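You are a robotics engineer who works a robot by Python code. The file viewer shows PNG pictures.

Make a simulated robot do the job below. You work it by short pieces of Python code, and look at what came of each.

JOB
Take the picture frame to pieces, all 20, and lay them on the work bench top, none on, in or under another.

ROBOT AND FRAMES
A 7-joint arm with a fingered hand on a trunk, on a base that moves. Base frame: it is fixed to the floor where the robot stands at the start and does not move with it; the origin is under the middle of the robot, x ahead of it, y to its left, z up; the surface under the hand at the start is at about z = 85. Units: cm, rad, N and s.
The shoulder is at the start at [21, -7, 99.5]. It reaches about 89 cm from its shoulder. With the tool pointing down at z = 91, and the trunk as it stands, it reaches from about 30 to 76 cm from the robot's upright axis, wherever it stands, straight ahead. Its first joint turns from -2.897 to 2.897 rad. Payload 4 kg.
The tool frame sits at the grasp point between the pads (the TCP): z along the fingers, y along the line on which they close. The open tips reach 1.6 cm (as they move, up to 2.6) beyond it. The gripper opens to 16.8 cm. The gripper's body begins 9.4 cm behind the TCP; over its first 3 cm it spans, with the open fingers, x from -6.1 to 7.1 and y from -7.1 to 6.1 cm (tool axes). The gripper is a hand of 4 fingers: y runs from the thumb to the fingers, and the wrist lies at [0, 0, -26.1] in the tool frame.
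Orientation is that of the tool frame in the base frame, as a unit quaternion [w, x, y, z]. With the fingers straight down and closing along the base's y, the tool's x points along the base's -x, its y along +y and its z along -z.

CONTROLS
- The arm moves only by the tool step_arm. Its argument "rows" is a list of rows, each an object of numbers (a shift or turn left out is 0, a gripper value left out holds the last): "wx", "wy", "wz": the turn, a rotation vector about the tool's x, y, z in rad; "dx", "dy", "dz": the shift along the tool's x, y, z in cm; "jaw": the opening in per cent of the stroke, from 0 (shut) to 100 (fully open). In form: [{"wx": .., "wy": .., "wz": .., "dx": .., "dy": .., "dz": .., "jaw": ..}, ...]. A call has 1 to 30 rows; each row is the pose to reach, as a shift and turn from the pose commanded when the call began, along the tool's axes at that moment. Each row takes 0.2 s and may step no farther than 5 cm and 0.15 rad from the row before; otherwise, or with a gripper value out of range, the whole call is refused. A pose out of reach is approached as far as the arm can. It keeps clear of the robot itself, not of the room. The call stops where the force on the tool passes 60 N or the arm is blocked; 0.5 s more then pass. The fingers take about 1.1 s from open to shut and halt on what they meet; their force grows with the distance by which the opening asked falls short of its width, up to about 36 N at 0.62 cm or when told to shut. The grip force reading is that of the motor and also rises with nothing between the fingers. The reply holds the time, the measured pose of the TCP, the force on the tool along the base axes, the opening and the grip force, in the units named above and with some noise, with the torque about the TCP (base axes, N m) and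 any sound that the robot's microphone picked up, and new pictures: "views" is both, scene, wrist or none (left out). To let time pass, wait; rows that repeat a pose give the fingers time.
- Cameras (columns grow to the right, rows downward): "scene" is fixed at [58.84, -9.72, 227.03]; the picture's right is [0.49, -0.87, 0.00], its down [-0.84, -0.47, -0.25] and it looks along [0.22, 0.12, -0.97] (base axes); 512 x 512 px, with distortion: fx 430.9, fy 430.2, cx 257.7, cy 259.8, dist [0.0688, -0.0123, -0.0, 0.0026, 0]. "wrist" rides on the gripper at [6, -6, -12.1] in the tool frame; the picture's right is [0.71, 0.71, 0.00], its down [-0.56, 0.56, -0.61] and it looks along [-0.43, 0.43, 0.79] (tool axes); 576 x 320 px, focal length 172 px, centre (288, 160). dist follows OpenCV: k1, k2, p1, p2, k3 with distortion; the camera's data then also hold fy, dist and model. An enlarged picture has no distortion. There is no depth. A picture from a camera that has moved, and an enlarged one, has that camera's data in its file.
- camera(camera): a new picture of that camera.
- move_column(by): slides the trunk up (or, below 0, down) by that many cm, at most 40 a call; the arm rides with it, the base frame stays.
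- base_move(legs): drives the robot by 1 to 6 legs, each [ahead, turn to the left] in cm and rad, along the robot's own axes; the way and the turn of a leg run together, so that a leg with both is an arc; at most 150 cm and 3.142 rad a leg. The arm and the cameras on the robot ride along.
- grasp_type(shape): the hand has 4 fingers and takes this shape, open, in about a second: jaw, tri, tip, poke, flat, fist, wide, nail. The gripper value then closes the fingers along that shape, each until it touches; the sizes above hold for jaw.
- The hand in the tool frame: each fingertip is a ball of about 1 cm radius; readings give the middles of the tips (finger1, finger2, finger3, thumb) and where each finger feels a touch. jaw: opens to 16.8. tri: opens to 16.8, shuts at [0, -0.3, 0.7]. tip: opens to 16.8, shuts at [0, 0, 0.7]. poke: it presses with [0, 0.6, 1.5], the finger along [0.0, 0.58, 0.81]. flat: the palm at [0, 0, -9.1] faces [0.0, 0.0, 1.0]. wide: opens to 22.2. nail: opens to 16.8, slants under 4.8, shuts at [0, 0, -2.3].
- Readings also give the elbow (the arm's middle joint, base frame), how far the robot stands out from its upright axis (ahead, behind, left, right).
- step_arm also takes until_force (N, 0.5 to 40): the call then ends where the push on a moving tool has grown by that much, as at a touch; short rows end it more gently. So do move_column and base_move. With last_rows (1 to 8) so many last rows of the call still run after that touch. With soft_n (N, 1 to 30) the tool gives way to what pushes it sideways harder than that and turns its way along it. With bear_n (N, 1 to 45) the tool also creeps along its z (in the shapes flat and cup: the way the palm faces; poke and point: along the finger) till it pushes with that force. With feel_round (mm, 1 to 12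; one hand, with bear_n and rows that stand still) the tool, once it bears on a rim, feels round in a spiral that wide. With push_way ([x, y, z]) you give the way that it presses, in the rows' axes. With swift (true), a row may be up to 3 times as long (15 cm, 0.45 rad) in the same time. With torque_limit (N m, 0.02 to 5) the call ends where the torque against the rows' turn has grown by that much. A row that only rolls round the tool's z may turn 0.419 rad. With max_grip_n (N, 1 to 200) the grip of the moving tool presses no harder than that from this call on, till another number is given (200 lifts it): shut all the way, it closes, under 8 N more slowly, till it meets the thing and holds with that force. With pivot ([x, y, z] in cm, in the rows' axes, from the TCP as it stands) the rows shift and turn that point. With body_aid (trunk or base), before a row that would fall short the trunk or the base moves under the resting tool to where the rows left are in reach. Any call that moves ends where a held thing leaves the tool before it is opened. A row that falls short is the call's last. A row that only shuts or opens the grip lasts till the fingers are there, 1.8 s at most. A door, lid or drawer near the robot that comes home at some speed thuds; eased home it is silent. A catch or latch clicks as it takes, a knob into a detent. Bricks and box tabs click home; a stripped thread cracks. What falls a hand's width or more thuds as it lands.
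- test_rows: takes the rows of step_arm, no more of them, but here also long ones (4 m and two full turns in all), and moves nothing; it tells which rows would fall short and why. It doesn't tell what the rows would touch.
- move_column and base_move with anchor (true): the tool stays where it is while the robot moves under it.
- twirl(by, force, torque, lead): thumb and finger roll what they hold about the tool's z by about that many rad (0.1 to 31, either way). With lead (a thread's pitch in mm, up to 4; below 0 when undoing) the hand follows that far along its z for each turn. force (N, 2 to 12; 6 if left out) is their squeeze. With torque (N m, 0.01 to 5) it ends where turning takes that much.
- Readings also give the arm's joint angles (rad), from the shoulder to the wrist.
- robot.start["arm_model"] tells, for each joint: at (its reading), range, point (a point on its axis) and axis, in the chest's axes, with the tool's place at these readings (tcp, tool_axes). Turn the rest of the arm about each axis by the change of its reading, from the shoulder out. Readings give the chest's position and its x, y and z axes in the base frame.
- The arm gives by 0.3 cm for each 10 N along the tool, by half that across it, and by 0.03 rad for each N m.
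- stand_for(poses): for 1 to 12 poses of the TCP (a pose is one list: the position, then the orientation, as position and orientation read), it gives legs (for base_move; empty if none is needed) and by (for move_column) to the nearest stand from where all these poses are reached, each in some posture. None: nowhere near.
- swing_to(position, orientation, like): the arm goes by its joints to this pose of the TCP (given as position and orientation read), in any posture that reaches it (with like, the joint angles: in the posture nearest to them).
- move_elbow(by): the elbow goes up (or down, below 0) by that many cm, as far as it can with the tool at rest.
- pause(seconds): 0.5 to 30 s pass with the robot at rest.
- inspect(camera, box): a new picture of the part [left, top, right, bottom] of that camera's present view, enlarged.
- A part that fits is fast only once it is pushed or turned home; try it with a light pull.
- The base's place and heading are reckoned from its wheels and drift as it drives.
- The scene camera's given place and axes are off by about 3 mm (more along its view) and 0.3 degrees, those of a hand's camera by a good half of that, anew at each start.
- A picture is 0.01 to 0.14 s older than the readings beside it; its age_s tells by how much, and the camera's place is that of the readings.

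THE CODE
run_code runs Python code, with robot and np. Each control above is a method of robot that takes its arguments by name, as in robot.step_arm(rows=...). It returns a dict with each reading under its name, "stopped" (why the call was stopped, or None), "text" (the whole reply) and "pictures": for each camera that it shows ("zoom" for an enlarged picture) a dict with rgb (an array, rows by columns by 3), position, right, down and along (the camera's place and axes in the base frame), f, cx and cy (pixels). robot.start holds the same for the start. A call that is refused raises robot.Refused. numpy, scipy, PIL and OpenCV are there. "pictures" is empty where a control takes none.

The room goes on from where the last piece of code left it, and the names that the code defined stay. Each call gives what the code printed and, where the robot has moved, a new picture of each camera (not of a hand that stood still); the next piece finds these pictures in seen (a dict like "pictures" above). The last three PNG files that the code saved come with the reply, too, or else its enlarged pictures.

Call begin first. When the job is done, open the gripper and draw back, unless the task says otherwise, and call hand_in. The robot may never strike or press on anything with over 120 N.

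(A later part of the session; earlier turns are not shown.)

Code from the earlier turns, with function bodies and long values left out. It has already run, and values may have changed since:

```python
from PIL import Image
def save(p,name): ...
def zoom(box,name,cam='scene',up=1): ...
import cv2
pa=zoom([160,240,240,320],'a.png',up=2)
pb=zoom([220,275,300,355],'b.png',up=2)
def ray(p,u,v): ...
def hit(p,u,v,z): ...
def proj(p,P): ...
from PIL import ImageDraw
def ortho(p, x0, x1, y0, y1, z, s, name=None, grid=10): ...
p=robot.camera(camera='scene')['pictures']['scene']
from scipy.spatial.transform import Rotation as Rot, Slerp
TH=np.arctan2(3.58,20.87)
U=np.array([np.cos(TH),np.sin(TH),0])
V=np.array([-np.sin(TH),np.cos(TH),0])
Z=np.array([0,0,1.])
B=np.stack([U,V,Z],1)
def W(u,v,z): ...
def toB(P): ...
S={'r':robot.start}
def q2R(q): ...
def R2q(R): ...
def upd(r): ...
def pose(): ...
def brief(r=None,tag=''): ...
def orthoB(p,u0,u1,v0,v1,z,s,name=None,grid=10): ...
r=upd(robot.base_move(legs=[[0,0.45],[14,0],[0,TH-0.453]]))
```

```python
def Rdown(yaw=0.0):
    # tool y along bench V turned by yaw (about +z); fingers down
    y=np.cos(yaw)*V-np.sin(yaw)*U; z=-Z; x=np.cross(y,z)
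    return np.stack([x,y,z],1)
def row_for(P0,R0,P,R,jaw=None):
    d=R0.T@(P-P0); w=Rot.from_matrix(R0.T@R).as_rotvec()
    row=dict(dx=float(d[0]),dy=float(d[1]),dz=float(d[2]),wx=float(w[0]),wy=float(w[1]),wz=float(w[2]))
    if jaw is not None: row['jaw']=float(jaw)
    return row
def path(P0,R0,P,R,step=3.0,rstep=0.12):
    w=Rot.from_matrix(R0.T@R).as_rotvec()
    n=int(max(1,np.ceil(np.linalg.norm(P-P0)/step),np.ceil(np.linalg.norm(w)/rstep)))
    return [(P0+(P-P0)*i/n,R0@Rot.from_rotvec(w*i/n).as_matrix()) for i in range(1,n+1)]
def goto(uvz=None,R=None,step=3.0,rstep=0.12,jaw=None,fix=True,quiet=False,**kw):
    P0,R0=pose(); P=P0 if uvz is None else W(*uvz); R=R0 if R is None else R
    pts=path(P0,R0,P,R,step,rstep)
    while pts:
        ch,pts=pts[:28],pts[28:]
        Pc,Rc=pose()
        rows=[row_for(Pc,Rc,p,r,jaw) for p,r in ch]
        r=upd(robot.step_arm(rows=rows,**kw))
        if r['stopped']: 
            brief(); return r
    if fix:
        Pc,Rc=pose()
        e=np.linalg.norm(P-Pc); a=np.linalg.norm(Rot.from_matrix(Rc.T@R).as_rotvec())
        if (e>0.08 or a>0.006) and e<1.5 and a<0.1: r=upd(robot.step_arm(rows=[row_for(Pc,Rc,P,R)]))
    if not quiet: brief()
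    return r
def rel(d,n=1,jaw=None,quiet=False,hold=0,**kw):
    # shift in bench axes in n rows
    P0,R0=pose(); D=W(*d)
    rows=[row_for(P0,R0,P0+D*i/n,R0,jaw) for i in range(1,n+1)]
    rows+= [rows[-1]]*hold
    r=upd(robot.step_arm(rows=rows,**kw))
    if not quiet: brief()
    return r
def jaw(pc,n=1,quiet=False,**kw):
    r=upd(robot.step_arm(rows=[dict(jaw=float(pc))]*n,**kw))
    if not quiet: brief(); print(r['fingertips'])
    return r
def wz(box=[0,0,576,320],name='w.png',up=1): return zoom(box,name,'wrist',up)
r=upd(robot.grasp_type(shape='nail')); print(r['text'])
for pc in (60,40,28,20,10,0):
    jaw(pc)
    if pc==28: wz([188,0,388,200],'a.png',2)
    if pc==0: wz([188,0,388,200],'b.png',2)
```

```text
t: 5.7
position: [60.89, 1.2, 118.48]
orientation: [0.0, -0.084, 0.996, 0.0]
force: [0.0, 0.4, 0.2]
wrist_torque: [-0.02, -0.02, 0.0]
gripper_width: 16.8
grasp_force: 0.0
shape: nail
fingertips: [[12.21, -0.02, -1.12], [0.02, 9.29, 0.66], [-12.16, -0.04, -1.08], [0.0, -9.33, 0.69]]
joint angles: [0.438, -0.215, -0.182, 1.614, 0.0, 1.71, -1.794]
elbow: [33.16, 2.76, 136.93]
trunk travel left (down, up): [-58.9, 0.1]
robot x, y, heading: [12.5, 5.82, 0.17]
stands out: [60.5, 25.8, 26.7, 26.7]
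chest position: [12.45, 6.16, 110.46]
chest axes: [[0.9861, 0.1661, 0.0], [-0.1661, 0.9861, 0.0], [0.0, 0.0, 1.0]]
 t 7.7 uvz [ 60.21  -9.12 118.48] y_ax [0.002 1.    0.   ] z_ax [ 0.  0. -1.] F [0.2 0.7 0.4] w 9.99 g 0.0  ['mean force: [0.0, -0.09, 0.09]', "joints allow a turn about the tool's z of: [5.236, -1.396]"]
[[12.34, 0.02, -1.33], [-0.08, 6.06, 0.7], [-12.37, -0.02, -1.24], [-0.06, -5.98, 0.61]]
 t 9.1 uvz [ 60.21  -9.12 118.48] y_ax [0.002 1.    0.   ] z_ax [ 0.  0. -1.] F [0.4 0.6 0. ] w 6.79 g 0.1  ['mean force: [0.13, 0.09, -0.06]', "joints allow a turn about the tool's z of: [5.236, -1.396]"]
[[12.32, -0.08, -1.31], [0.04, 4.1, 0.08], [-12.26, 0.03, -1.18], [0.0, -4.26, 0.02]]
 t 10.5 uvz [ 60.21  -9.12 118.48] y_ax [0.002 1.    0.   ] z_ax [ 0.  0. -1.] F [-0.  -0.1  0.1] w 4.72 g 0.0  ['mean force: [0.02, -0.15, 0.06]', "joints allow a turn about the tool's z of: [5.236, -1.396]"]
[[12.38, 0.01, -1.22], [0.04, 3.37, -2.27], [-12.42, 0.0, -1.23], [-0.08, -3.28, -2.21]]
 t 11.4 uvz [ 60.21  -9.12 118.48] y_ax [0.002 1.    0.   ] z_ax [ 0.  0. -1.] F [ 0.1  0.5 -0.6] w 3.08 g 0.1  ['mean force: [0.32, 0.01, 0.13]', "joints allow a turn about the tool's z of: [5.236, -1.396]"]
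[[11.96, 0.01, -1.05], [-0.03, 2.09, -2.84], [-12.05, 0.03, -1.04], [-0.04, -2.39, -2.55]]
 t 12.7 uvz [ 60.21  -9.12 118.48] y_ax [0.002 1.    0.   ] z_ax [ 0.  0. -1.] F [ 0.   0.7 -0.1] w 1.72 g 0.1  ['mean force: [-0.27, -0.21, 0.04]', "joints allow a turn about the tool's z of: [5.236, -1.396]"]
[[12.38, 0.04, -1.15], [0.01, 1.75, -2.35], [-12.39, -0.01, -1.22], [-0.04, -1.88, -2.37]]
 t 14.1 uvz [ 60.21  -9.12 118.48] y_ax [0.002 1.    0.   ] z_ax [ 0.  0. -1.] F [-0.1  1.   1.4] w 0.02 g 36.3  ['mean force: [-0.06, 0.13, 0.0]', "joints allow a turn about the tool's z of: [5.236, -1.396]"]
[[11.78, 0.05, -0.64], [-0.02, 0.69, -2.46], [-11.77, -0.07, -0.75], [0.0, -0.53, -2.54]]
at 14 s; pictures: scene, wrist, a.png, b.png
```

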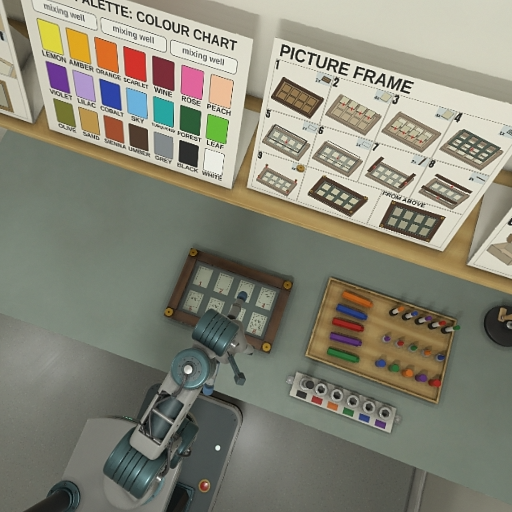

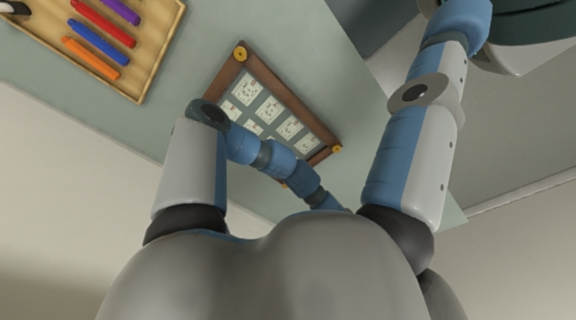

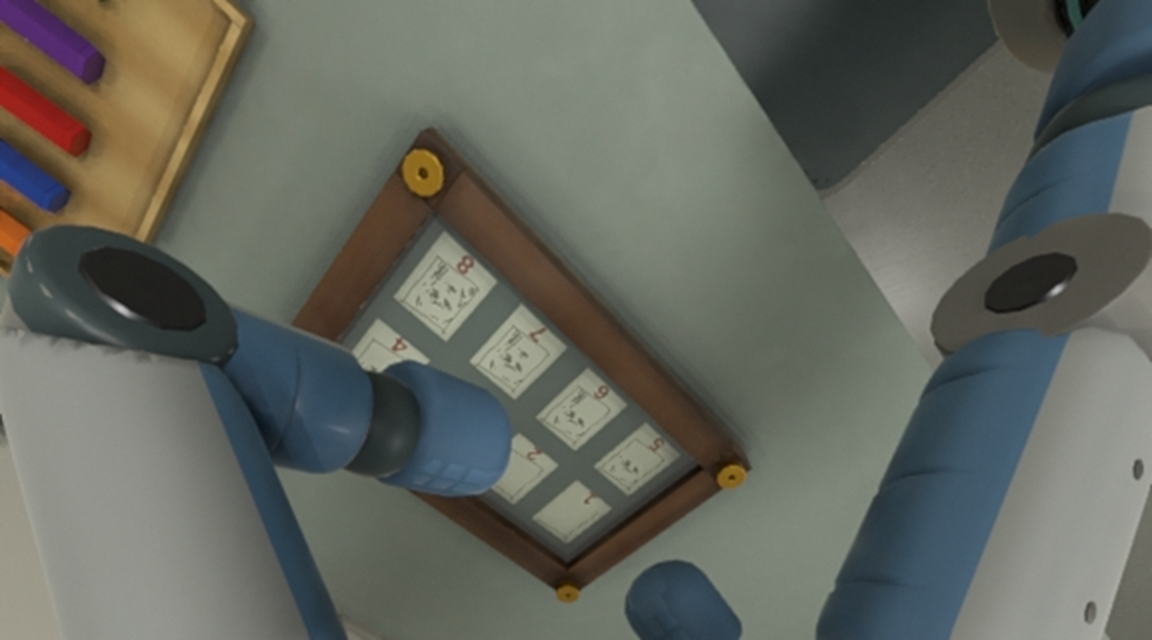

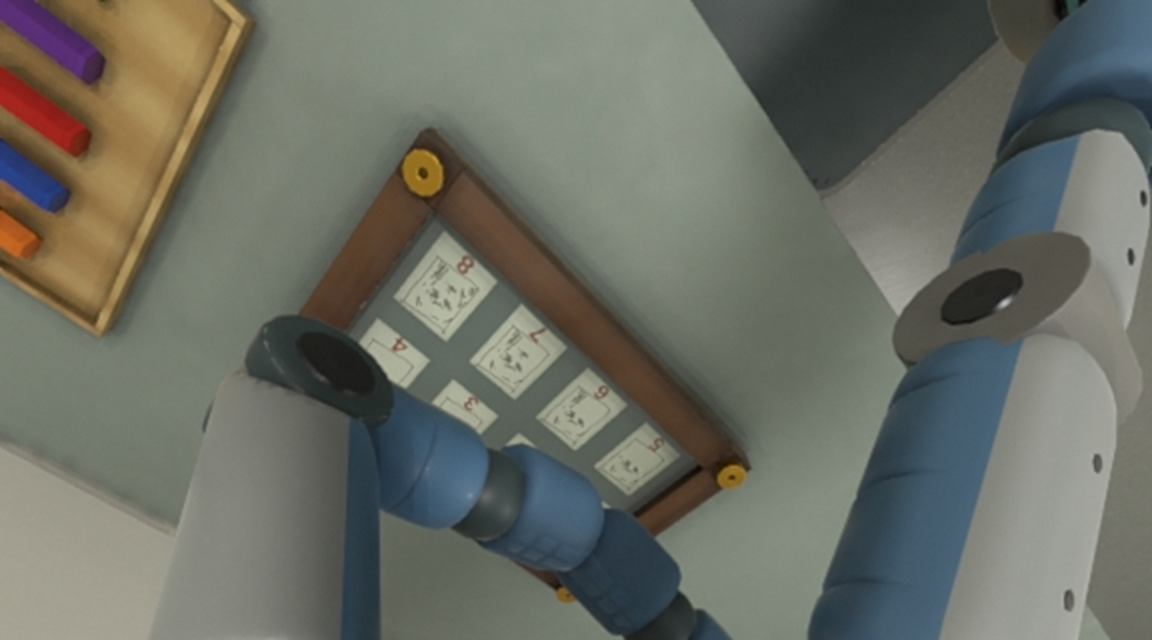

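```python
jaw(15)
Rh=np.stack([-Z,V,U],1); print(np.linalg.det(Rh))
P0,R0=pose()
print(robot.test_rows(rows=[row_for(P0,R0,W(82,-8,140),Rh)])['text'])
r=goto((82,-8,140),Rh)
p=robot.camera(camera='scene')['pictures']['scene']
c=proj(p,pose()[0]-3*U); print(c)
zoom([int(c[0]-45),int(c[1]-45),int(c[0]+45),int(c[1]+45)],'a.png',up=2)
```

```text
t 15.1 uvz [ 60.21  -9.12 118.48] y_ax [0.002 1.    0.   ] z_ax [ 0.  0. -1.] F [0.4 0.  0.1] w 2.51 g 0.0  ['mean force: [-0.05, -0.24, -0.04]', "joints allow a turn about the tool's z of: [5.236, -1.396]"]
[[12.33, 0.05, -1.19], [0.03, 2.08, -2.3], [-12.33, 0.01, -1.21], [0.0, -2.26, -2.16]]
1.0
every row is in reach
fingertips at the last pose, as now bent (base frame): [[81.0, 5.7, 127.6], [79.6, 7.7, 139.9], [81.0, 5.7, 152.2], [80.3, 3.3, 139.9]]
 t 19.2 uvz [ 82.08  -8.05 139.99] y_ax [-0.003  1.     0.004] z_ax [ 1.     0.003 -0.008] F [-1.  -0.   0.5] w 2.53 g 0.1  ["joints allow a turn about the tool's z of: [4.538, -1.396]"]
[242.33220047 248.37823778]
at 19 s; pictures: scene, wrist, a.png
```

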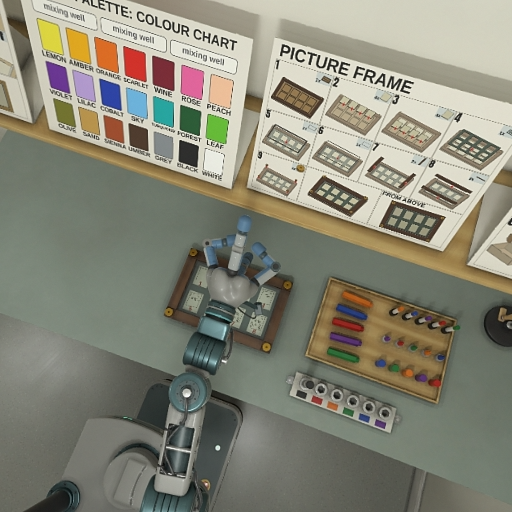

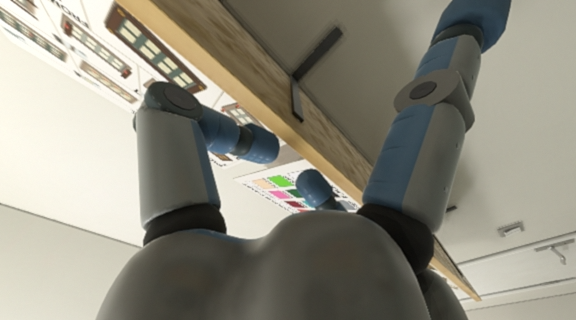

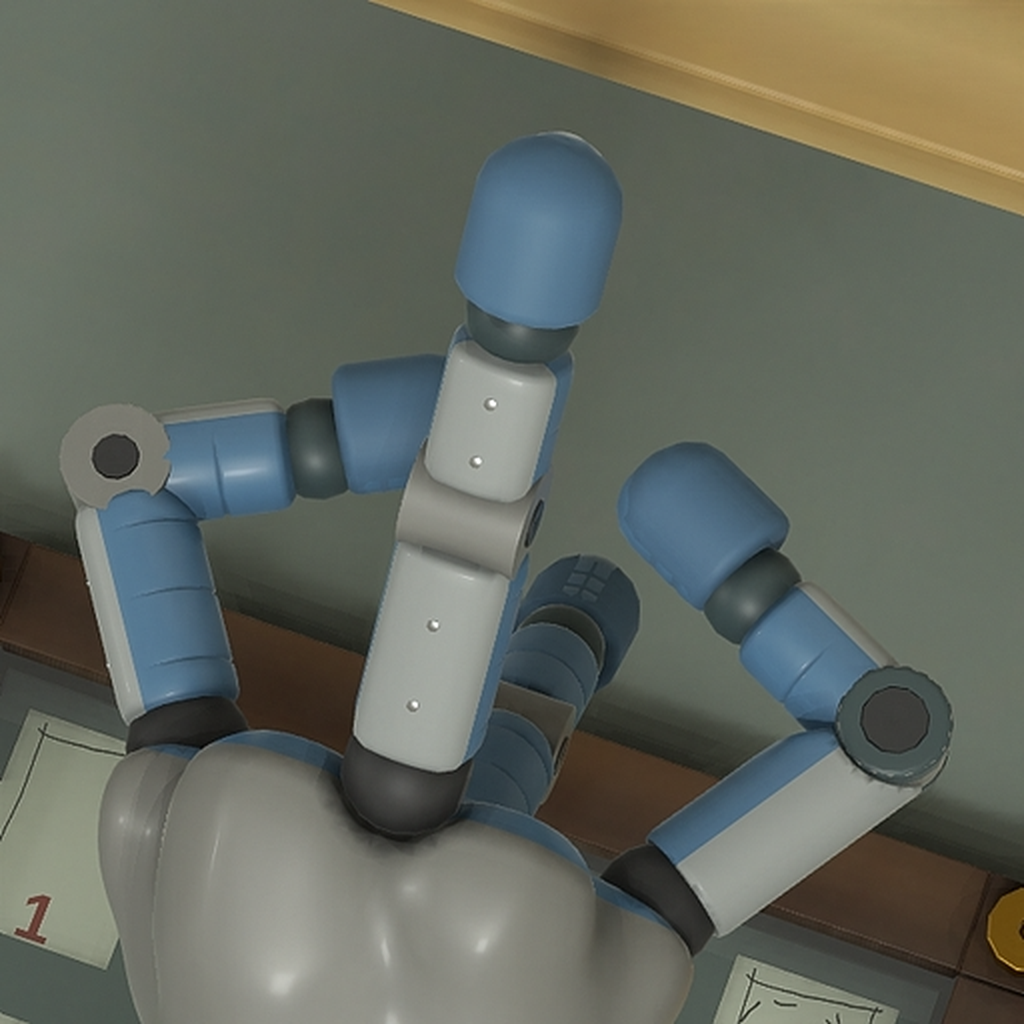

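```python
r=goto((80,-8,150),Rh@Rot.from_rotvec([0,0,0.35]).as_matrix())
def tipsW():
    P,R=pose(); return [P+R@np.array(t) for t in S['r']['fingertips']]
p=robot.camera(camera='scene')['pictures']['scene']
def zs(Pw,half,name,up=2,cam='scene'):
    p=robot.camera(camera=cam)['pictures'][cam]
    c=proj(p,Pw); hx=half*(1.8 if cam=='wrist' else 1)
    Wd,H=(576,320) if cam=='wrist' else (512,512)
    l=int(np.clip(c[0]-hx,0,Wd-2*hx)); t=int(np.clip(c[1]-half,0,H-2*half))
    return zoom([l,t,int(l+2*hx),int(t+2*half)],name,cam,up)
T=tipsW()
pz=zs((T[1]+T[3])/2,30,'a.png')
print([proj(pz,t)*2 for t in T])
zs((T[1]+T[3])/2,27,'b.png',cam='wrist');
```

```text
t 21.2 uvz [ 80.12  -7.95 150.16] y_ax [-0.    0.94  0.34] z_ax [ 1.     0.002 -0.004] F [-0.2 -0.5  0.6] w 2.53 g 0.1  ["joints allow a turn about the tool's z of: [4.189, -1.571]"]
[array([254.24359921, 619.78084295]), array([332.82254723, 437.95429118]), array([912.82297968, 178.85527568]), array([693.427831  , 584.90057212])]
at 21 s; pictures: scene, wrist, a.png, b.png
```

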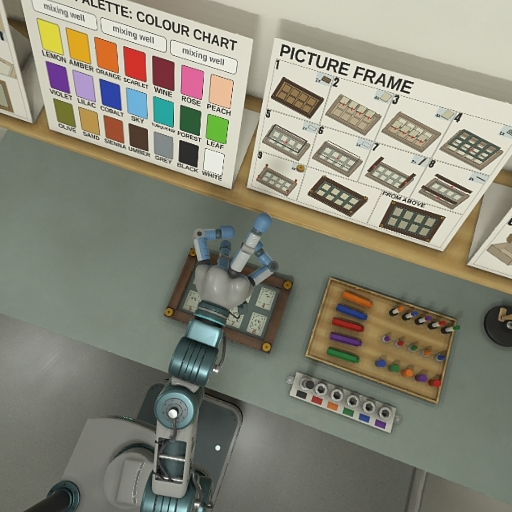

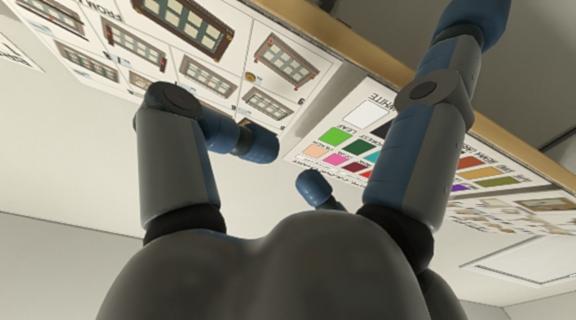

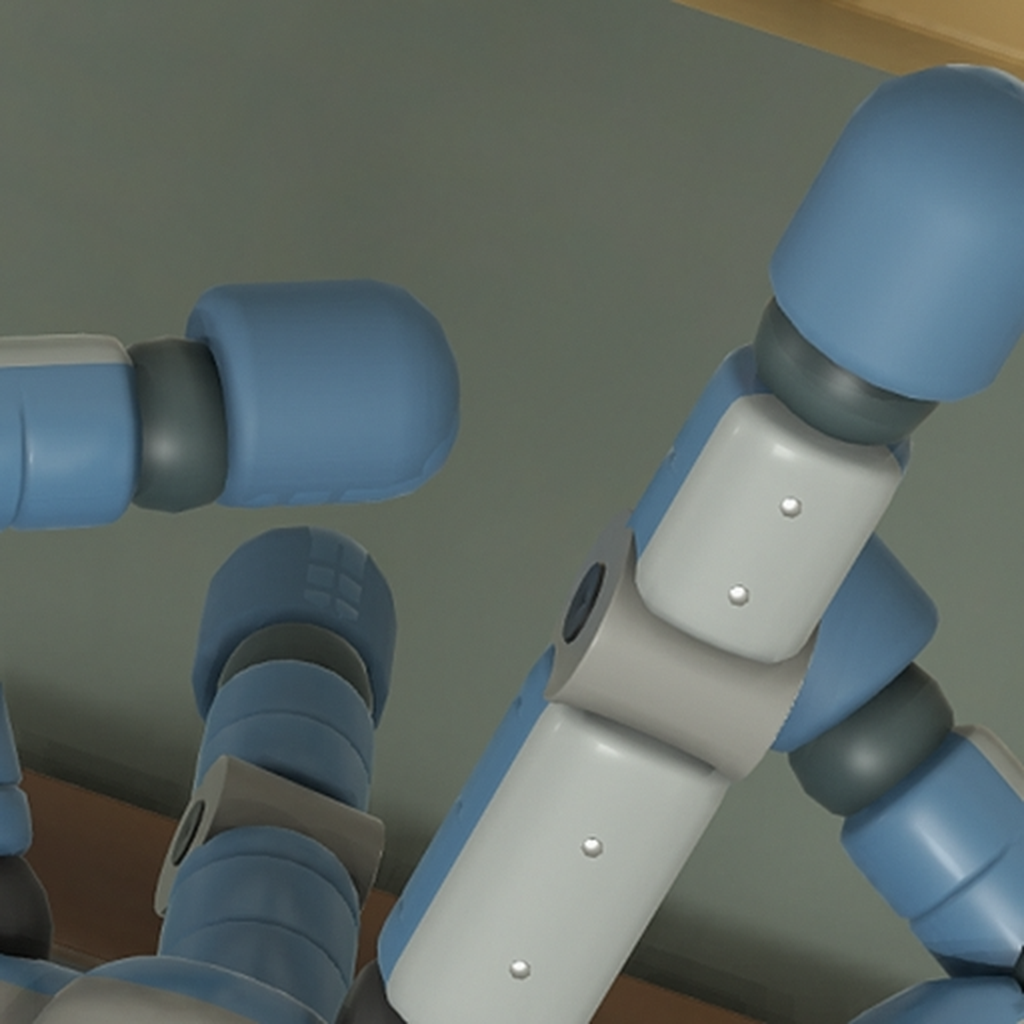

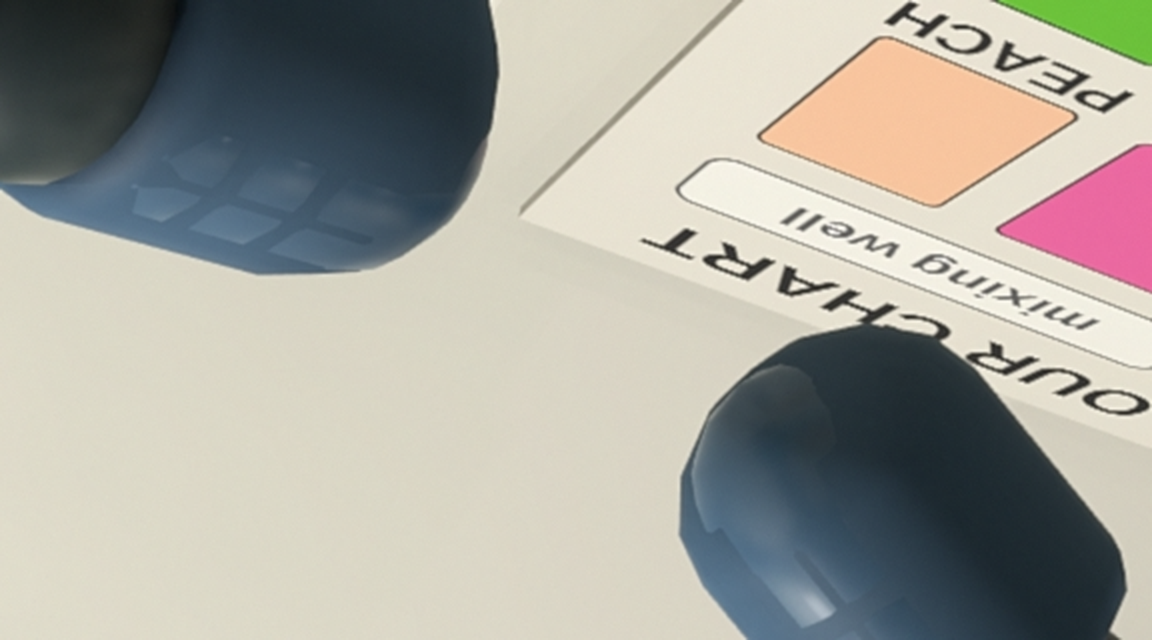

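```python
r=goto((62,0,125),Rdown(0))
r=upd(robot.grasp_type(shape='tip')); jaw(15)
r=goto((62,30,100),Rdown(0))
r=goto((62,30,89),Rdown(0))
def touch(maxd=4,f=2,st=0.15,d=(0,0,-1),quiet=False,**kw):
    d=np.array(d,float); left=maxd
    while left>1e-6:
        n=int(min(28,np.ceil(left/st))); 
        r=rel(d*st*n,n,until_force=f,quiet=True,**kw); left-=n*st
        if r['stopped']: break
    if not quiet: brief()
    return r
r=touch(); print(r['text'])
print([toB(t).round(2) for t in tipsW()])
```

```text
t 25.1 uvz [ 62.03  -0.15 124.86] y_ax [0.004 1.    0.006] z_ax [-0.001  0.006 -1.   ] F [-0.4 -0.1 -0.5] w 2.53 g 0.0  ["joints allow a turn about the tool's z of: [5.061, -1.571]"]
 t 28.9 uvz [ 6.2010e+01 -1.2000e-01  1.2486e+02] y_ax [0.004 1.    0.006] z_ax [ 0.001  0.006 -1.   ] F [ 0.1 -0.4  0.8] w 2.54 g 0.0  ['mean force: [-0.04, 0.08, -0.06]', "joints allow a turn about the tool's z of: [5.061, -1.571]"]
[[12.35, -0.04, -1.17], [0.01, 2.09, 0.6], [-12.44, -0.03, -1.22], [-0.02, -2.08, 0.59]]
 t 32.8 uvz [62.2  30.08 99.99] y_ax [0.002 1.    0.   ] z_ax [-0.002  0.    -1.   ] F [ 0.2  0.8 -0.5] w 2.48 g 0.1  ["joints allow a turn about the tool's z of: [4.189, -2.269]"]
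 t 34.5 uvz [61.9  30.05 88.97] y_ax [-0.006  1.    -0.002] z_ax [ 0.002 -0.002 -1.   ] F [-0.7  0.3 -0.4] w 2.48 g 0.1  ["joints allow a turn about the tool's z of: [4.189, -2.269]"]
 t 38.5 uvz [61.9  30.18 86.69] y_ax [-0.006  1.    -0.002] z_ax [ 0.002 -0.002 -1.   ] F [ 0.1 -0.7  1. ] w 2.49 g 0.0 STOP:stopped in row 17: the force on the tool changed by as much as was asked; the commanded pose now lies on the row's line, as far along as the tool got ['touch: [None, None, None, [0.24, -2.24, 1.83]]', "joints allow a turn about the tool's z of: [4.189, -2.269]", "stopped in row 17: the force on the tool changed by as much as was asked; the commanded pose now lies on the row's line, as far along as the tool got"]
t: 38.5
position: [55.91, 40.21, 86.69]
orientation: [0.001, -0.088, 0.996, -0.001]
force: [0.2, -0.7, 1.0]
wrist_torque: [-0.04, 0.0, 0.01]
gripper_width: 2.49
grasp_force: 0.0
shape: tip
fingertips: [[12.35, -0.04, -1.17], [-0.02, 2.18, 0.71], [-12.41, 0.11, -1.3], [-0.03, -2.19, 0.63]]
touch: [-, -, -, [0.24, -2.24, 1.83]]
joint angles: [-0.267, -0.426, 0.412, 2.058, 0.003, 0.67, -0.888]
elbow: [42.51, 24.8, 133.27]
joints allow a turn about the tool's z of: [4.189, -2.269]
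trunk travel left (down, up): [-58.9, 0.1]
robot x, y, heading: [12.5, 5.82, 0.17]
stands out: [62.3, 25.9, 33.5, 26.7]
chest position: [12.45, 6.17, 110.48]
chest axes: [[0.9861, 0.1659, 0.0], [-0.1659, 0.9861, -0.0001], [0.0, 0.0001, 1.0]]
stopped in row 17: the force on the tool changed by as much as was asked; the commanded pose now lies on the row's line, as far along as the tool got
[array([49.55, 30.06, 87.84]), array([61.91, 32.36, 85.98]), array([74.31, 30.37, 88.01]), array([61.95, 27.99, 86.06])]
at 38 s; pictures: scene, wrist
```

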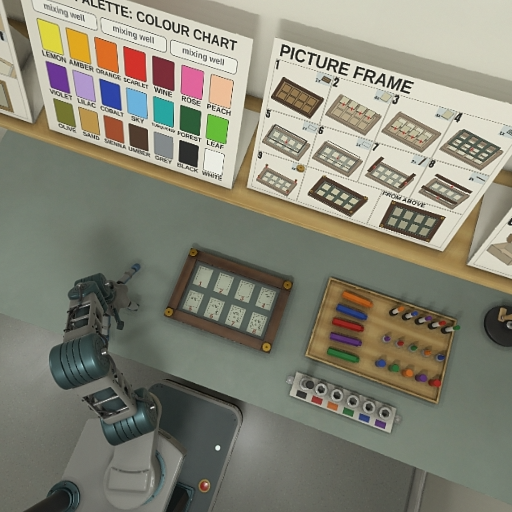

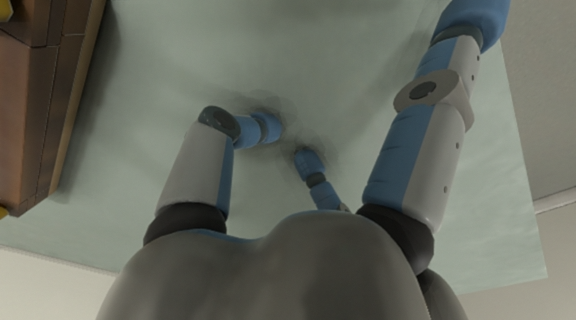

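```python
def brief(r=None,tag=''):
    r=r or S['r']; P,R=np.array(r['position']),q2R(r['orientation'])
    Rb=B.T@R
    skip=('stopped','t','position','orientation','force','wrist_torque','gripper_width','grasp_force','shape','fingertips','joint angles','elbow','trunk travel left (down, up)','robot x, y, heading','stands out','chest position','chest axes','text','pictures','arm_model')
    extra=[k+': '+str(r[k]) for k in r if k not in skip and not k.startswith('joints allow') and not k.startswith('stopped in')]
    print(tag,'t',r['t'],'uvz',toB(P).round(2),'y',Rb[:,1].round(3),'z',Rb[:,2].round(3),'F',toB(r['force']).round(1),'w',r['gripper_width'],'g',r['grasp_force'],'STOP:'+str(r['stopped'])[:70] if r['stopped'] else '',extra if extra else '')
np.set_printoptions(suppress=True,linewidth=200)
pside=wz([0,0,200,240],'a.png',2)
rel((0,0,2),2)
r=upd(robot.grasp_type(shape='nail')); jaw(15)
r=touch(6,3); print(r['fingertips']);print([toB(t).round(2) for t in tipsW()])
r=upd(robot.step_arm(rows=[{}]*6,bear_n=3)); brief(); print(r['fingertips']);print([toB(t).round(2) for t in tipsW()])
wz([188,60,388,220],'b.png',2);
```

```text
t 39.2 uvz [61.78 30.19 88.75] y [-0.006  1.    -0.   ] z [ 0.002 -0.    -1.   ] F [-0.3 -0.2 -0.4] w 2.51 g 0.1  
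 t 42.8 uvz [61.78 30.19 88.71] y [-0.006  1.    -0.002] z [ 0.002 -0.002 -1.   ] F [-0.5 -0.7  0.4] w 2.56 g 0.2  ['mean force: [-0.15, 0.03, 0.04]']
[[12.39, 0.0, -1.25], [0.02, 2.34, -2.43], [-12.41, 0.11, -1.3], [0.05, -2.16, -2.37]]
 t 50.0 uvz [61.91 30.19 84.5 ] y [-0.006  1.     0.   ] z [ 0.  0. -1.] F [0.6 0.4 2.8] w 2.57 g 0.2 STOP:stopped in row 4: the force on the tool changed by as much as was aske ['touch: [[12.61, 0.0, -0.52], None, [-12.4, 0.05, -0.52], None]']
[[12.54, -0.03, -1.3], [0.02, 2.34, -2.43], [-12.41, 0.11, -1.3], [0.05, -2.16, -2.37]]
[array([49.38, 30.08, 85.8 ]), array([61.88, 32.53, 86.93]), array([74.32, 30.38, 85.8 ]), array([61.88, 28.03, 86.87])]
 t 51.8 uvz [61.89 30.19 84.53] y [-0.004  1.     0.   ] z [ 0.  0. -1.] F [-0.3  0.4  3.6] w 2.57 g 0.0  ['mean force: [-0.17, -0.1, 2.92]', 'touch: [[12.45, 0.02, -0.53], None, [-12.36, 0.01, -0.57], None]']
[[12.42, -0.06, -1.28], [0.02, 2.34, -2.43], [-12.41, 0.11, -1.3], [0.05, -2.16, -2.37]]
[array([49.47, 30.08, 85.81]), array([61.86, 32.53, 86.96]), array([74.29, 30.36, 85.83]), array([61.84, 28.03, 86.9 ])]
at 52 s; pictures: scene, wrist, a.png, b.png
```

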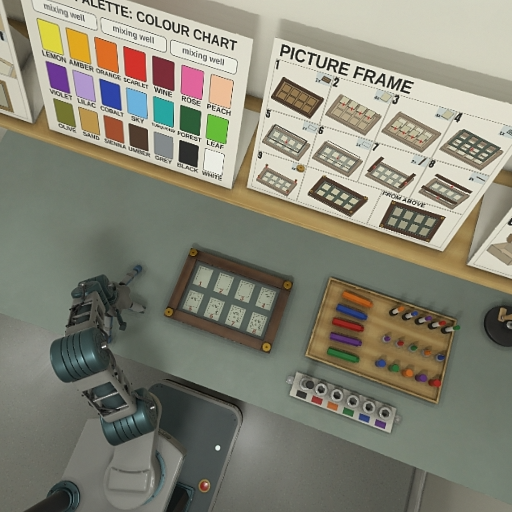

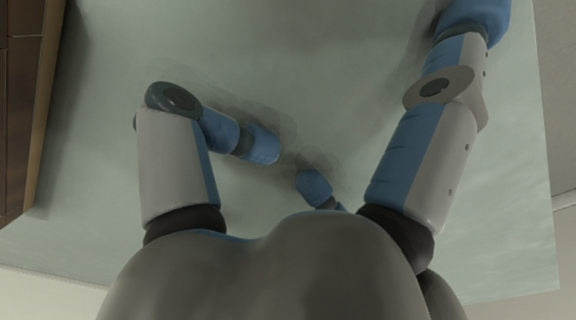

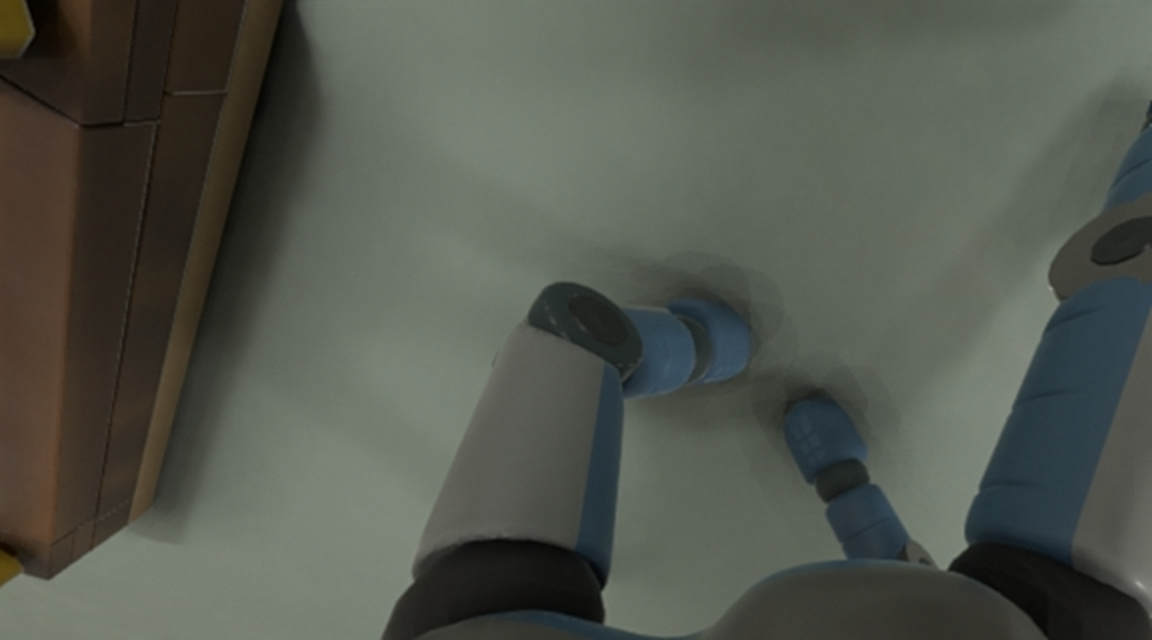

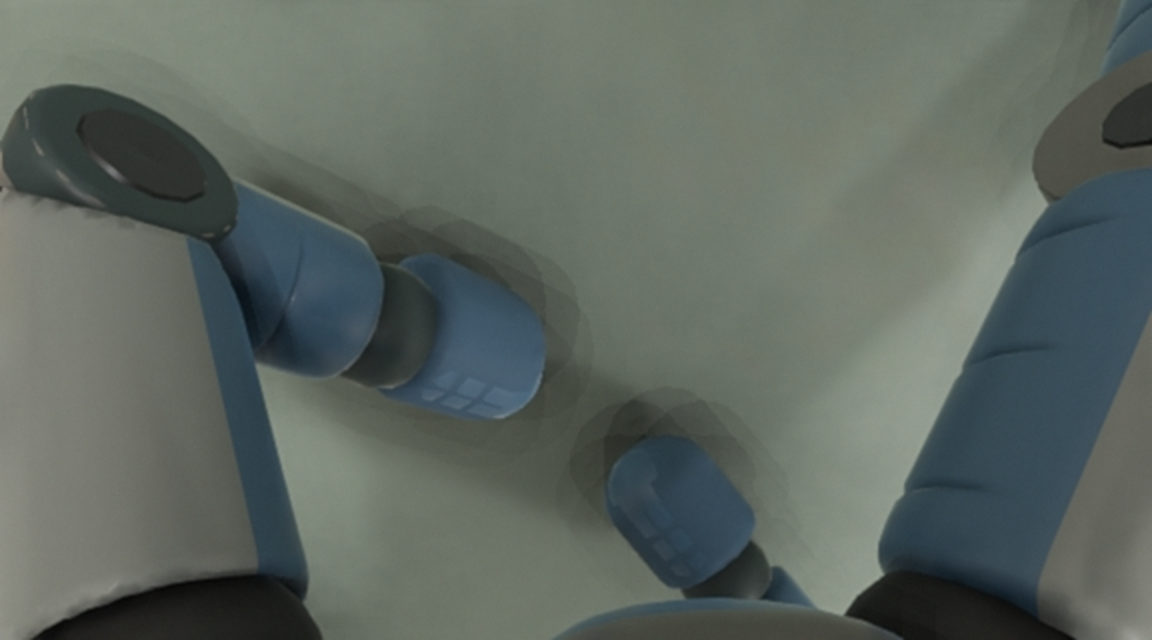

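```python
rel((0,0,4),4)
r=upd(robot.grasp_type(shape='tip')); jaw(100)
def hitplane(p,u,v,n,c):
    o,d=ray(p,u,v); return o+d*(c-o@n)/(d@n)
print(pside['f'],pside['cx'],pside['cy'],toB(pside['position']))
b0=toB(hit(pside,283/2,0/2,85)); b1=toB(hit(pside,154/2,507/2,85)); print(b0,b1)
vv=b0[1]
for pt in [(254,92),(226,92),(165,92),(160,122),(125,122),(80,125),(48,577),(52,545),(95,520),(130,522)]:
    print(pt,toB(hitplane(pside,pt[0]/2,pt[1]/2,V,vv)).round(2))
```

```text
t 53.1 uvz [61.89 30.09 88.41] y [-0.004  1.    -0.   ] z [ 0.004 -0.    -1.   ] F [0.  0.  0.9] w 2.57 g 0.0  
 t 54.4 uvz [61.87 30.08 88.39] y [-0.004  1.    -0.002] z [ 0.004 -0.002 -1.   ] F [ 0.9 -0.6 -0.1] w 16.8 g 0.0  ['mean force: [-0.39, 0.0, 0.26]']
[[12.42, -0.06, -1.28], [0.04, 9.37, 0.68], [-12.41, 0.11, -1.3], [-0.02, -9.3, 0.68]]
229.9 384.0 213.3 [55.86256728 24.12265277 98.96      ]
[62.79018705 15.61632752 85.        ] [86.44430555 15.80063845 85.        ]
(254, 92) [65.16 15.62 85.13]
(226, 92) [65.12 15.62 85.87]
(165, 92) [65.06 15.62 87.24]
(160, 122) [65.79 15.62 87.24]
(125, 122) [65.72 15.62 87.92]
(80, 125) [65.7  15.62 88.69]
(48, 577) [86.55 15.62 88.64]
(52, 545) [83.83 15.62 88.59]
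(95, 520) [84.17 15.62 87.23]
(130, 522) [86.88 15.62 85.72]
at 54 s; pictures: scene, wrist
```

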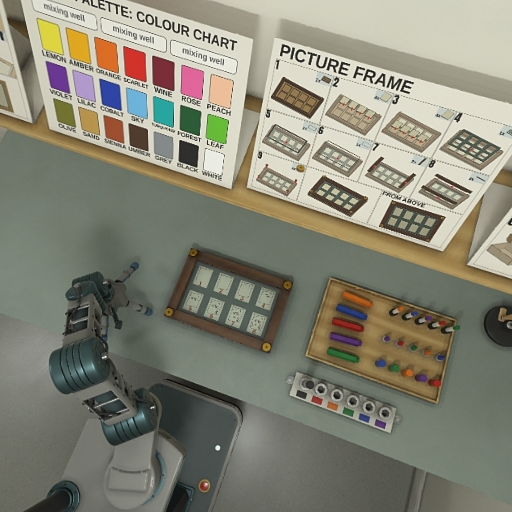

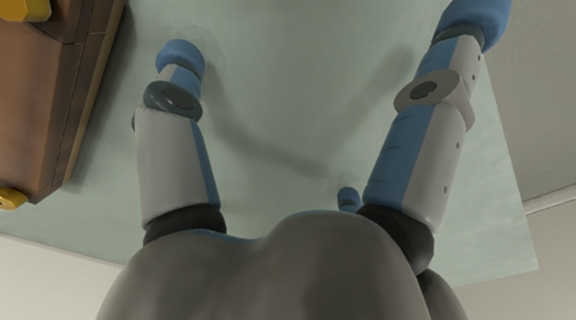

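```python
NUT={}
for nm,p_,(u,v) in (('FL',pa,(423,157)),('NL',pa,(114,917)),('FR',pb,(866,127)),('NR',pb,(594,919))):
    NUT[nm]=toB(hit(p_,u/2-.25,v/2-.25,89.6)); print(nm,NUT[nm].round(2))
rel((0,0,8),4)
jaw(28)
goto((NUT['NL'][0],NUT['NL'][1],95),Rdown(0))
def yellow(p):
    im=np.asarray(p['rgb']).astype(np.uint8); h=cv2.cvtColor(im,cv2.COLOR_RGB2HSV)
    return ((h[...,0]>15)&(h[...,0]<32)&(h[...,1]>170)&(h[...,2]>70)).astype(np.uint8)
pz=zs(W(*NUT['NL']),40,'a.png',1,'wrist')
c=NUT['NL']; orthoB(pz,c[0]-3,c[0]+3,c[1]-3,c[1]+3,89.6,100,'b.png',grid=1);
```

```text
FL [85.56 13.51 89.6 ]
NL [64.63 13.51 89.6 ]
FR [ 85.56 -19.48  89.6 ]
NR [ 64.64 -19.46  89.6 ]
 t 55.7 uvz [62.01 30.04 96.44] y [-0.004  1.    -0.002] z [ 0.004 -0.002 -1.   ] F [ 0.1  0.2 -0.3] w 16.8 g 0.2  
 t 58.1 uvz [62.   30.05 96.42] y [-0.004  1.    -0.002] z [ 0.004 -0.002 -1.   ] F [-0.2 -0.8  0.3] w 4.57 g 0.1  ['mean force: [0.15, -0.01, -0.07]']
[[12.42, -0.06, -1.28], [-0.09, 3.3, 0.67], [-12.41, 0.11, -1.3], [-0.03, -3.28, 0.68]]
 t 60.5 uvz [64.59 13.51 94.96] y [-0.     1.     0.006] z [ 0.003  0.006 -1.   ] F [-0.   0.3 -0.3] w 4.59 g 0.1
at 61 s; pictures: scene, wrist, a.png, b.png
```

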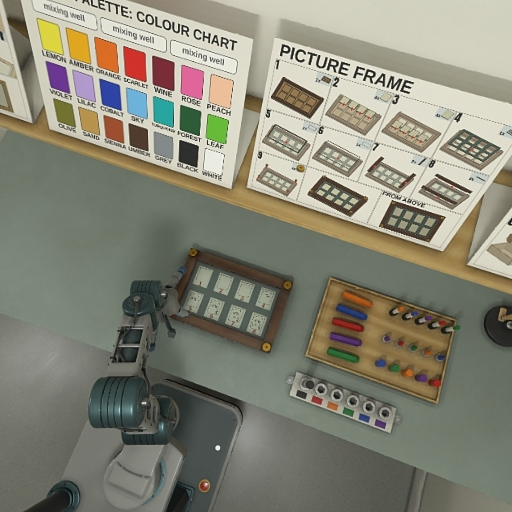

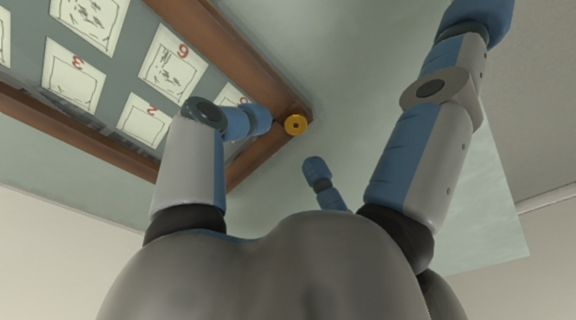

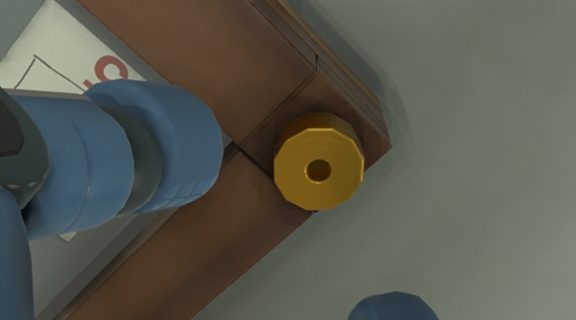

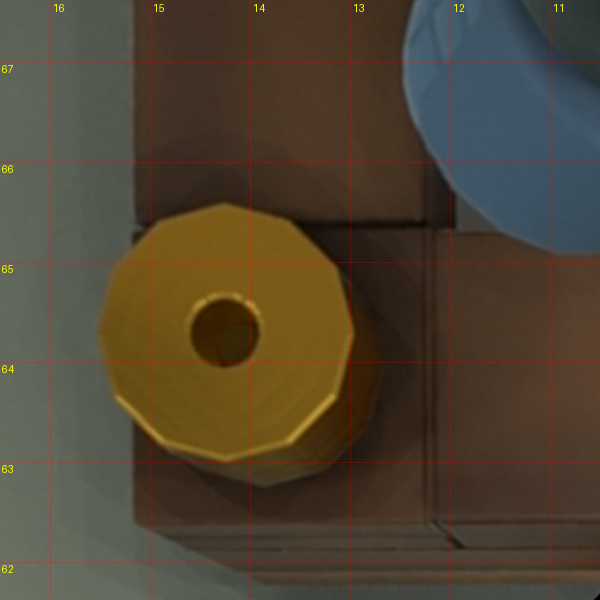

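```python
def nut_px(p,guess):
    # centre of the dark bore in the top face, found in a rectified patch
    s=100; I=np.asarray(orthoB(p,guess[0]-2.5,guess[0]+2.5,guess[1]-2.5,guess[1]+2.5,guess[2],s,grid=0))
    h=cv2.cvtColor(I,cv2.COLOR_RGB2HSV); m=((h[...,0]>15)&(h[...,0]<32)&(h[...,1]>150)).astype(np.uint8)
    val=h[...,2].astype(float); thr=np.percentile(val[m>0],60)*0.75
    m2=((m>0)&(val>thr)).astype(np.uint8)
    m2=cv2.morphologyEx(m2,cv2.MORPH_OPEN,np.ones((9,9),np.uint8))
    cs,hi=cv2.findContours(m2,cv2.RETR_CCOMP,cv2.CHAIN_APPROX_NONE)
    holes=[c for c,h_ in zip(cs,hi[0]) if h_[3]>=0 and cv2.contourArea(c)>800]
    c=max(holes,key=cv2.contourArea); (x,y),rr=cv2.minEnclosingCircle(c)
    return np.array([guess[0]+2.5-(y+.5)/s,guess[1]+2.5-(x+.5)/s,guess[2]]),rr/s
def tri(rays):
    A=np.zeros((3,3)); b=np.zeros(3)
    for o,d in rays:
        M=np.eye(3)-np.outer(d,d); A+=M; b+=M@o
    return np.linalg.solve(A,b)
rays=[]; g=np.array([64.3,14.1,89.6])
for yaw in (0,-1.57,-3.0):
    goto((64.4,14,95),Rdown(yaw),rstep=0.14)
    pz=zs(W(*g),40,'a.png',1,'wrist'); c,rr=nut_px(pz,g); print(c,rr)
    o=np.array(pz['position']); d=W(*c)-o; rays.append((o,d/np.linalg.norm(d)))
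print(toB(tri(rays))); print(S['r']['joint angles'])
```

```text
t 61.7 uvz [64.15 13.93 95.1 ] y [-0.004  1.     0.004] z [ 0.002  0.004 -1.   ] F [-0.1  0.  -0.6] w 4.59 g 0.0  
[64.26829147 14.24917084 89.6       ] 0.3542353820800781
 t 64.9 uvz [64.59 13.85 95.  ] y [1.    0.004 0.004] z [ 0.004 -0.005 -1.   ] F [ 0.8 -0.  -0.8] w 4.59 g 0.0  
[64.25  13.775 89.6  ] 0.3896482849121094
 t 68.0 uvz [64.5  13.93 94.91] y [ 0.137 -0.991  0.002] z [ 0.002 -0.002 -1.   ] F [-0.8  0.1 -0.4] w 4.59 g 0.1  
Traceback (most recent call last):
  File "code14", line 20, in <module>
    pz=zs(W(*g),40,'a.png',1,'wrist'); c,rr=nut_px(pz,g); print(c,rr)
                                            ~~~~~~^^^^^^
  File "code14", line 10, in nut_px
    c=max(holes,key=cv2.contourArea); (x,y),rr=cv2.minEnclosingCircle(c)
ValueError: max() iterable argument is empty
at 68 s; pictures: scene, wrist, a.png
```

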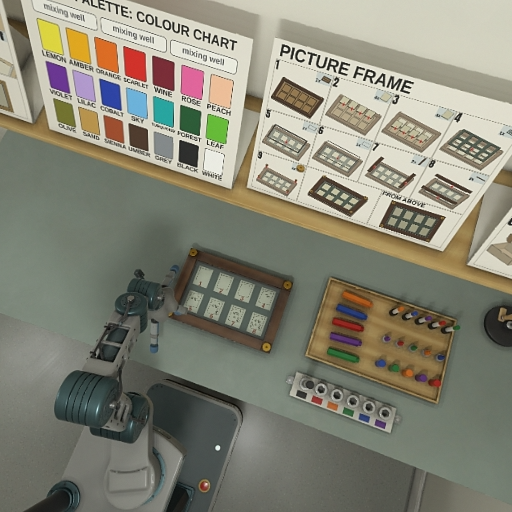

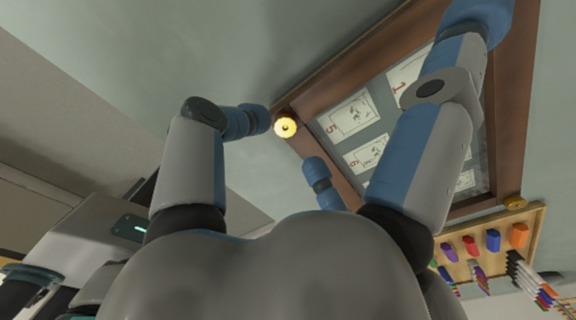

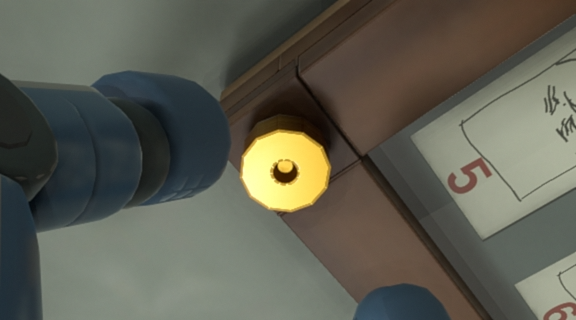

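```python
print(toB(hit(pz,285.5,172,89.6)))
rays.append(ray(pz,285.5,172))
X=tri(rays); print(toB(X),[np.linalg.norm(np.cross(X-o,d)).round(3) for o,d in rays])
for i in range(3): print(toB(tri([rays[j] for j in range(3) if j!=i])))
print(S['r']['joint angles'], S['r']["joints allow a turn about the tool's z of"])
```

```text
[64.00475409 13.8903791  89.6       ]
[64.11005369 14.03524357 90.08220246] [np.float64(0.043), np.float64(0.087), np.float64(0.064)]
[64.11790422 13.97053147 89.96080632]
[64.13102288 14.08174023 90.03762845]
[64.03236236 14.0137938  90.26505914]
[-0.41, 0.283, 0.077, 2.18, 0.005, 0.881, 1.55] [1.571, -4.887]
at 68 s; pictures: none, as the robot has not moved
```

```python
def servo(uvz,R,n=3,tol=0.05):
    P=W(*uvz)
    for i in range(n):
        Pc,Rc=pose()
        if np.linalg.norm(P-Pc)<tol and np.linalg.norm(Rot.from_matrix(Rc.T@R).as_rotvec())<0.006: break
        upd(robot.step_arm(rows=[row_for(Pc,Rc,P,R)]))
goto((64.1,14.03,93),Rdown(0),rstep=0.14)
jaw(24)
servo((64.1,14.03,93),Rdown(0)); brief()
r=touch(2.5,2,0.25)
r=jaw(0,max_grip_n=6)
print(r['text'])
wz([188,60,388,220],'b.png',2);
```

```text
t 73.3 uvz [64.   13.97 93.02] y [ 0.004  1.    -0.002] z [ 0.002 -0.002 -1.   ] F [ 0.1 -0.9 -0.4] w 4.59 g 0.0  
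 t 74.1 uvz [64.11 14.04 93.01] y [ 0.004  1.    -0.004] z [-0.    -0.004 -1.   ] F [-0.4 -0.   0.1] w 4.06 g 0.1  ['mean force: [-0.08, 0.28, 0.15]']
[[12.39, 0.02, -1.2], [0.04, 2.82, 0.6], [-12.46, 0.02, -1.3], [0.03, -2.77, 0.62]]
 t 74.1 uvz [64.11 14.04 93.01] y [ 0.004  1.    -0.004] z [-0.    -0.004 -1.   ] F [-0.4 -0.   0.1] w 4.06 g 0.1  ['mean force: [-0.08, 0.28, 0.15]']
 t 76.8 uvz [64.05 13.91 90.66] y [ 0.006  1.    -0.004] z [-0.    -0.004 -1.   ] F [ 0.3 -0.6  1.5] w 3.94 g 0.0 STOP:stopped in row 10: the force on the tool changed by as much as was ask ['touch: [None, None, None, [0.02, -3.09, 1.82]]']
 t 78.4 uvz [64.05 13.88 90.63] y [ 0.006  1.    -0.002] z [-0.    -0.002 -1.   ] F [-0.5 -1.4  2.3] w 2.21 g 6.2  ['mean force: [0.21, -0.58, 2.37]', 'touch: [None, [0.0, 1.3, 0.49], None, [0.03, -1.42, 1.0]]']
[[11.28, 0.06, -0.44], [-0.02, 2.05, 0.6], [-11.41, -0.02, -0.42], [0.01, -1.93, 0.66]]
t: 78.4
position: [60.78, 24.51, 90.63]
orientation: [0.0, -0.082, 0.997, -0.001]
force: [-0.3, -1.5, 2.3]
mean force: [0.21, -0.58, 2.37]
wrist_torque: [-0.05, 0.02, 0.02]
gripper_width: 2.21
grasp_force: 6.2
shape: tip
fingertips: [[11.28, 0.06, -0.44], [-0.02, 2.05, 0.6], [-11.41, -0.02, -0.42], [0.01, -1.93, 0.66]]
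touch: [-, [0.0, 1.3, 0.49], -, [0.03, -1.42, 1.0]]
joint angles: [0.031, -0.398, 0.185, 2.224, 0.003, 0.733, -1.203]
elbow: [41.98, 13.62, 135.77]
joints allow a turn about the tool's z of: [4.538, -1.92]
trunk travel left (down, up): [-58.9, 0.1]
robot x, y, heading: [12.5, 5.82, 0.17]
stands out: [63.5, 25.9, 26.7, 26.7]
chest position: [12.38, 6.02, 110.45]
chest axes: [[0.9861, 0.166, 0.0], [-0.166, 0.9861, 0.0], [0.0, 0.0, 1.0]]
at 78 s; pictures: scene, wrist, b.png
```

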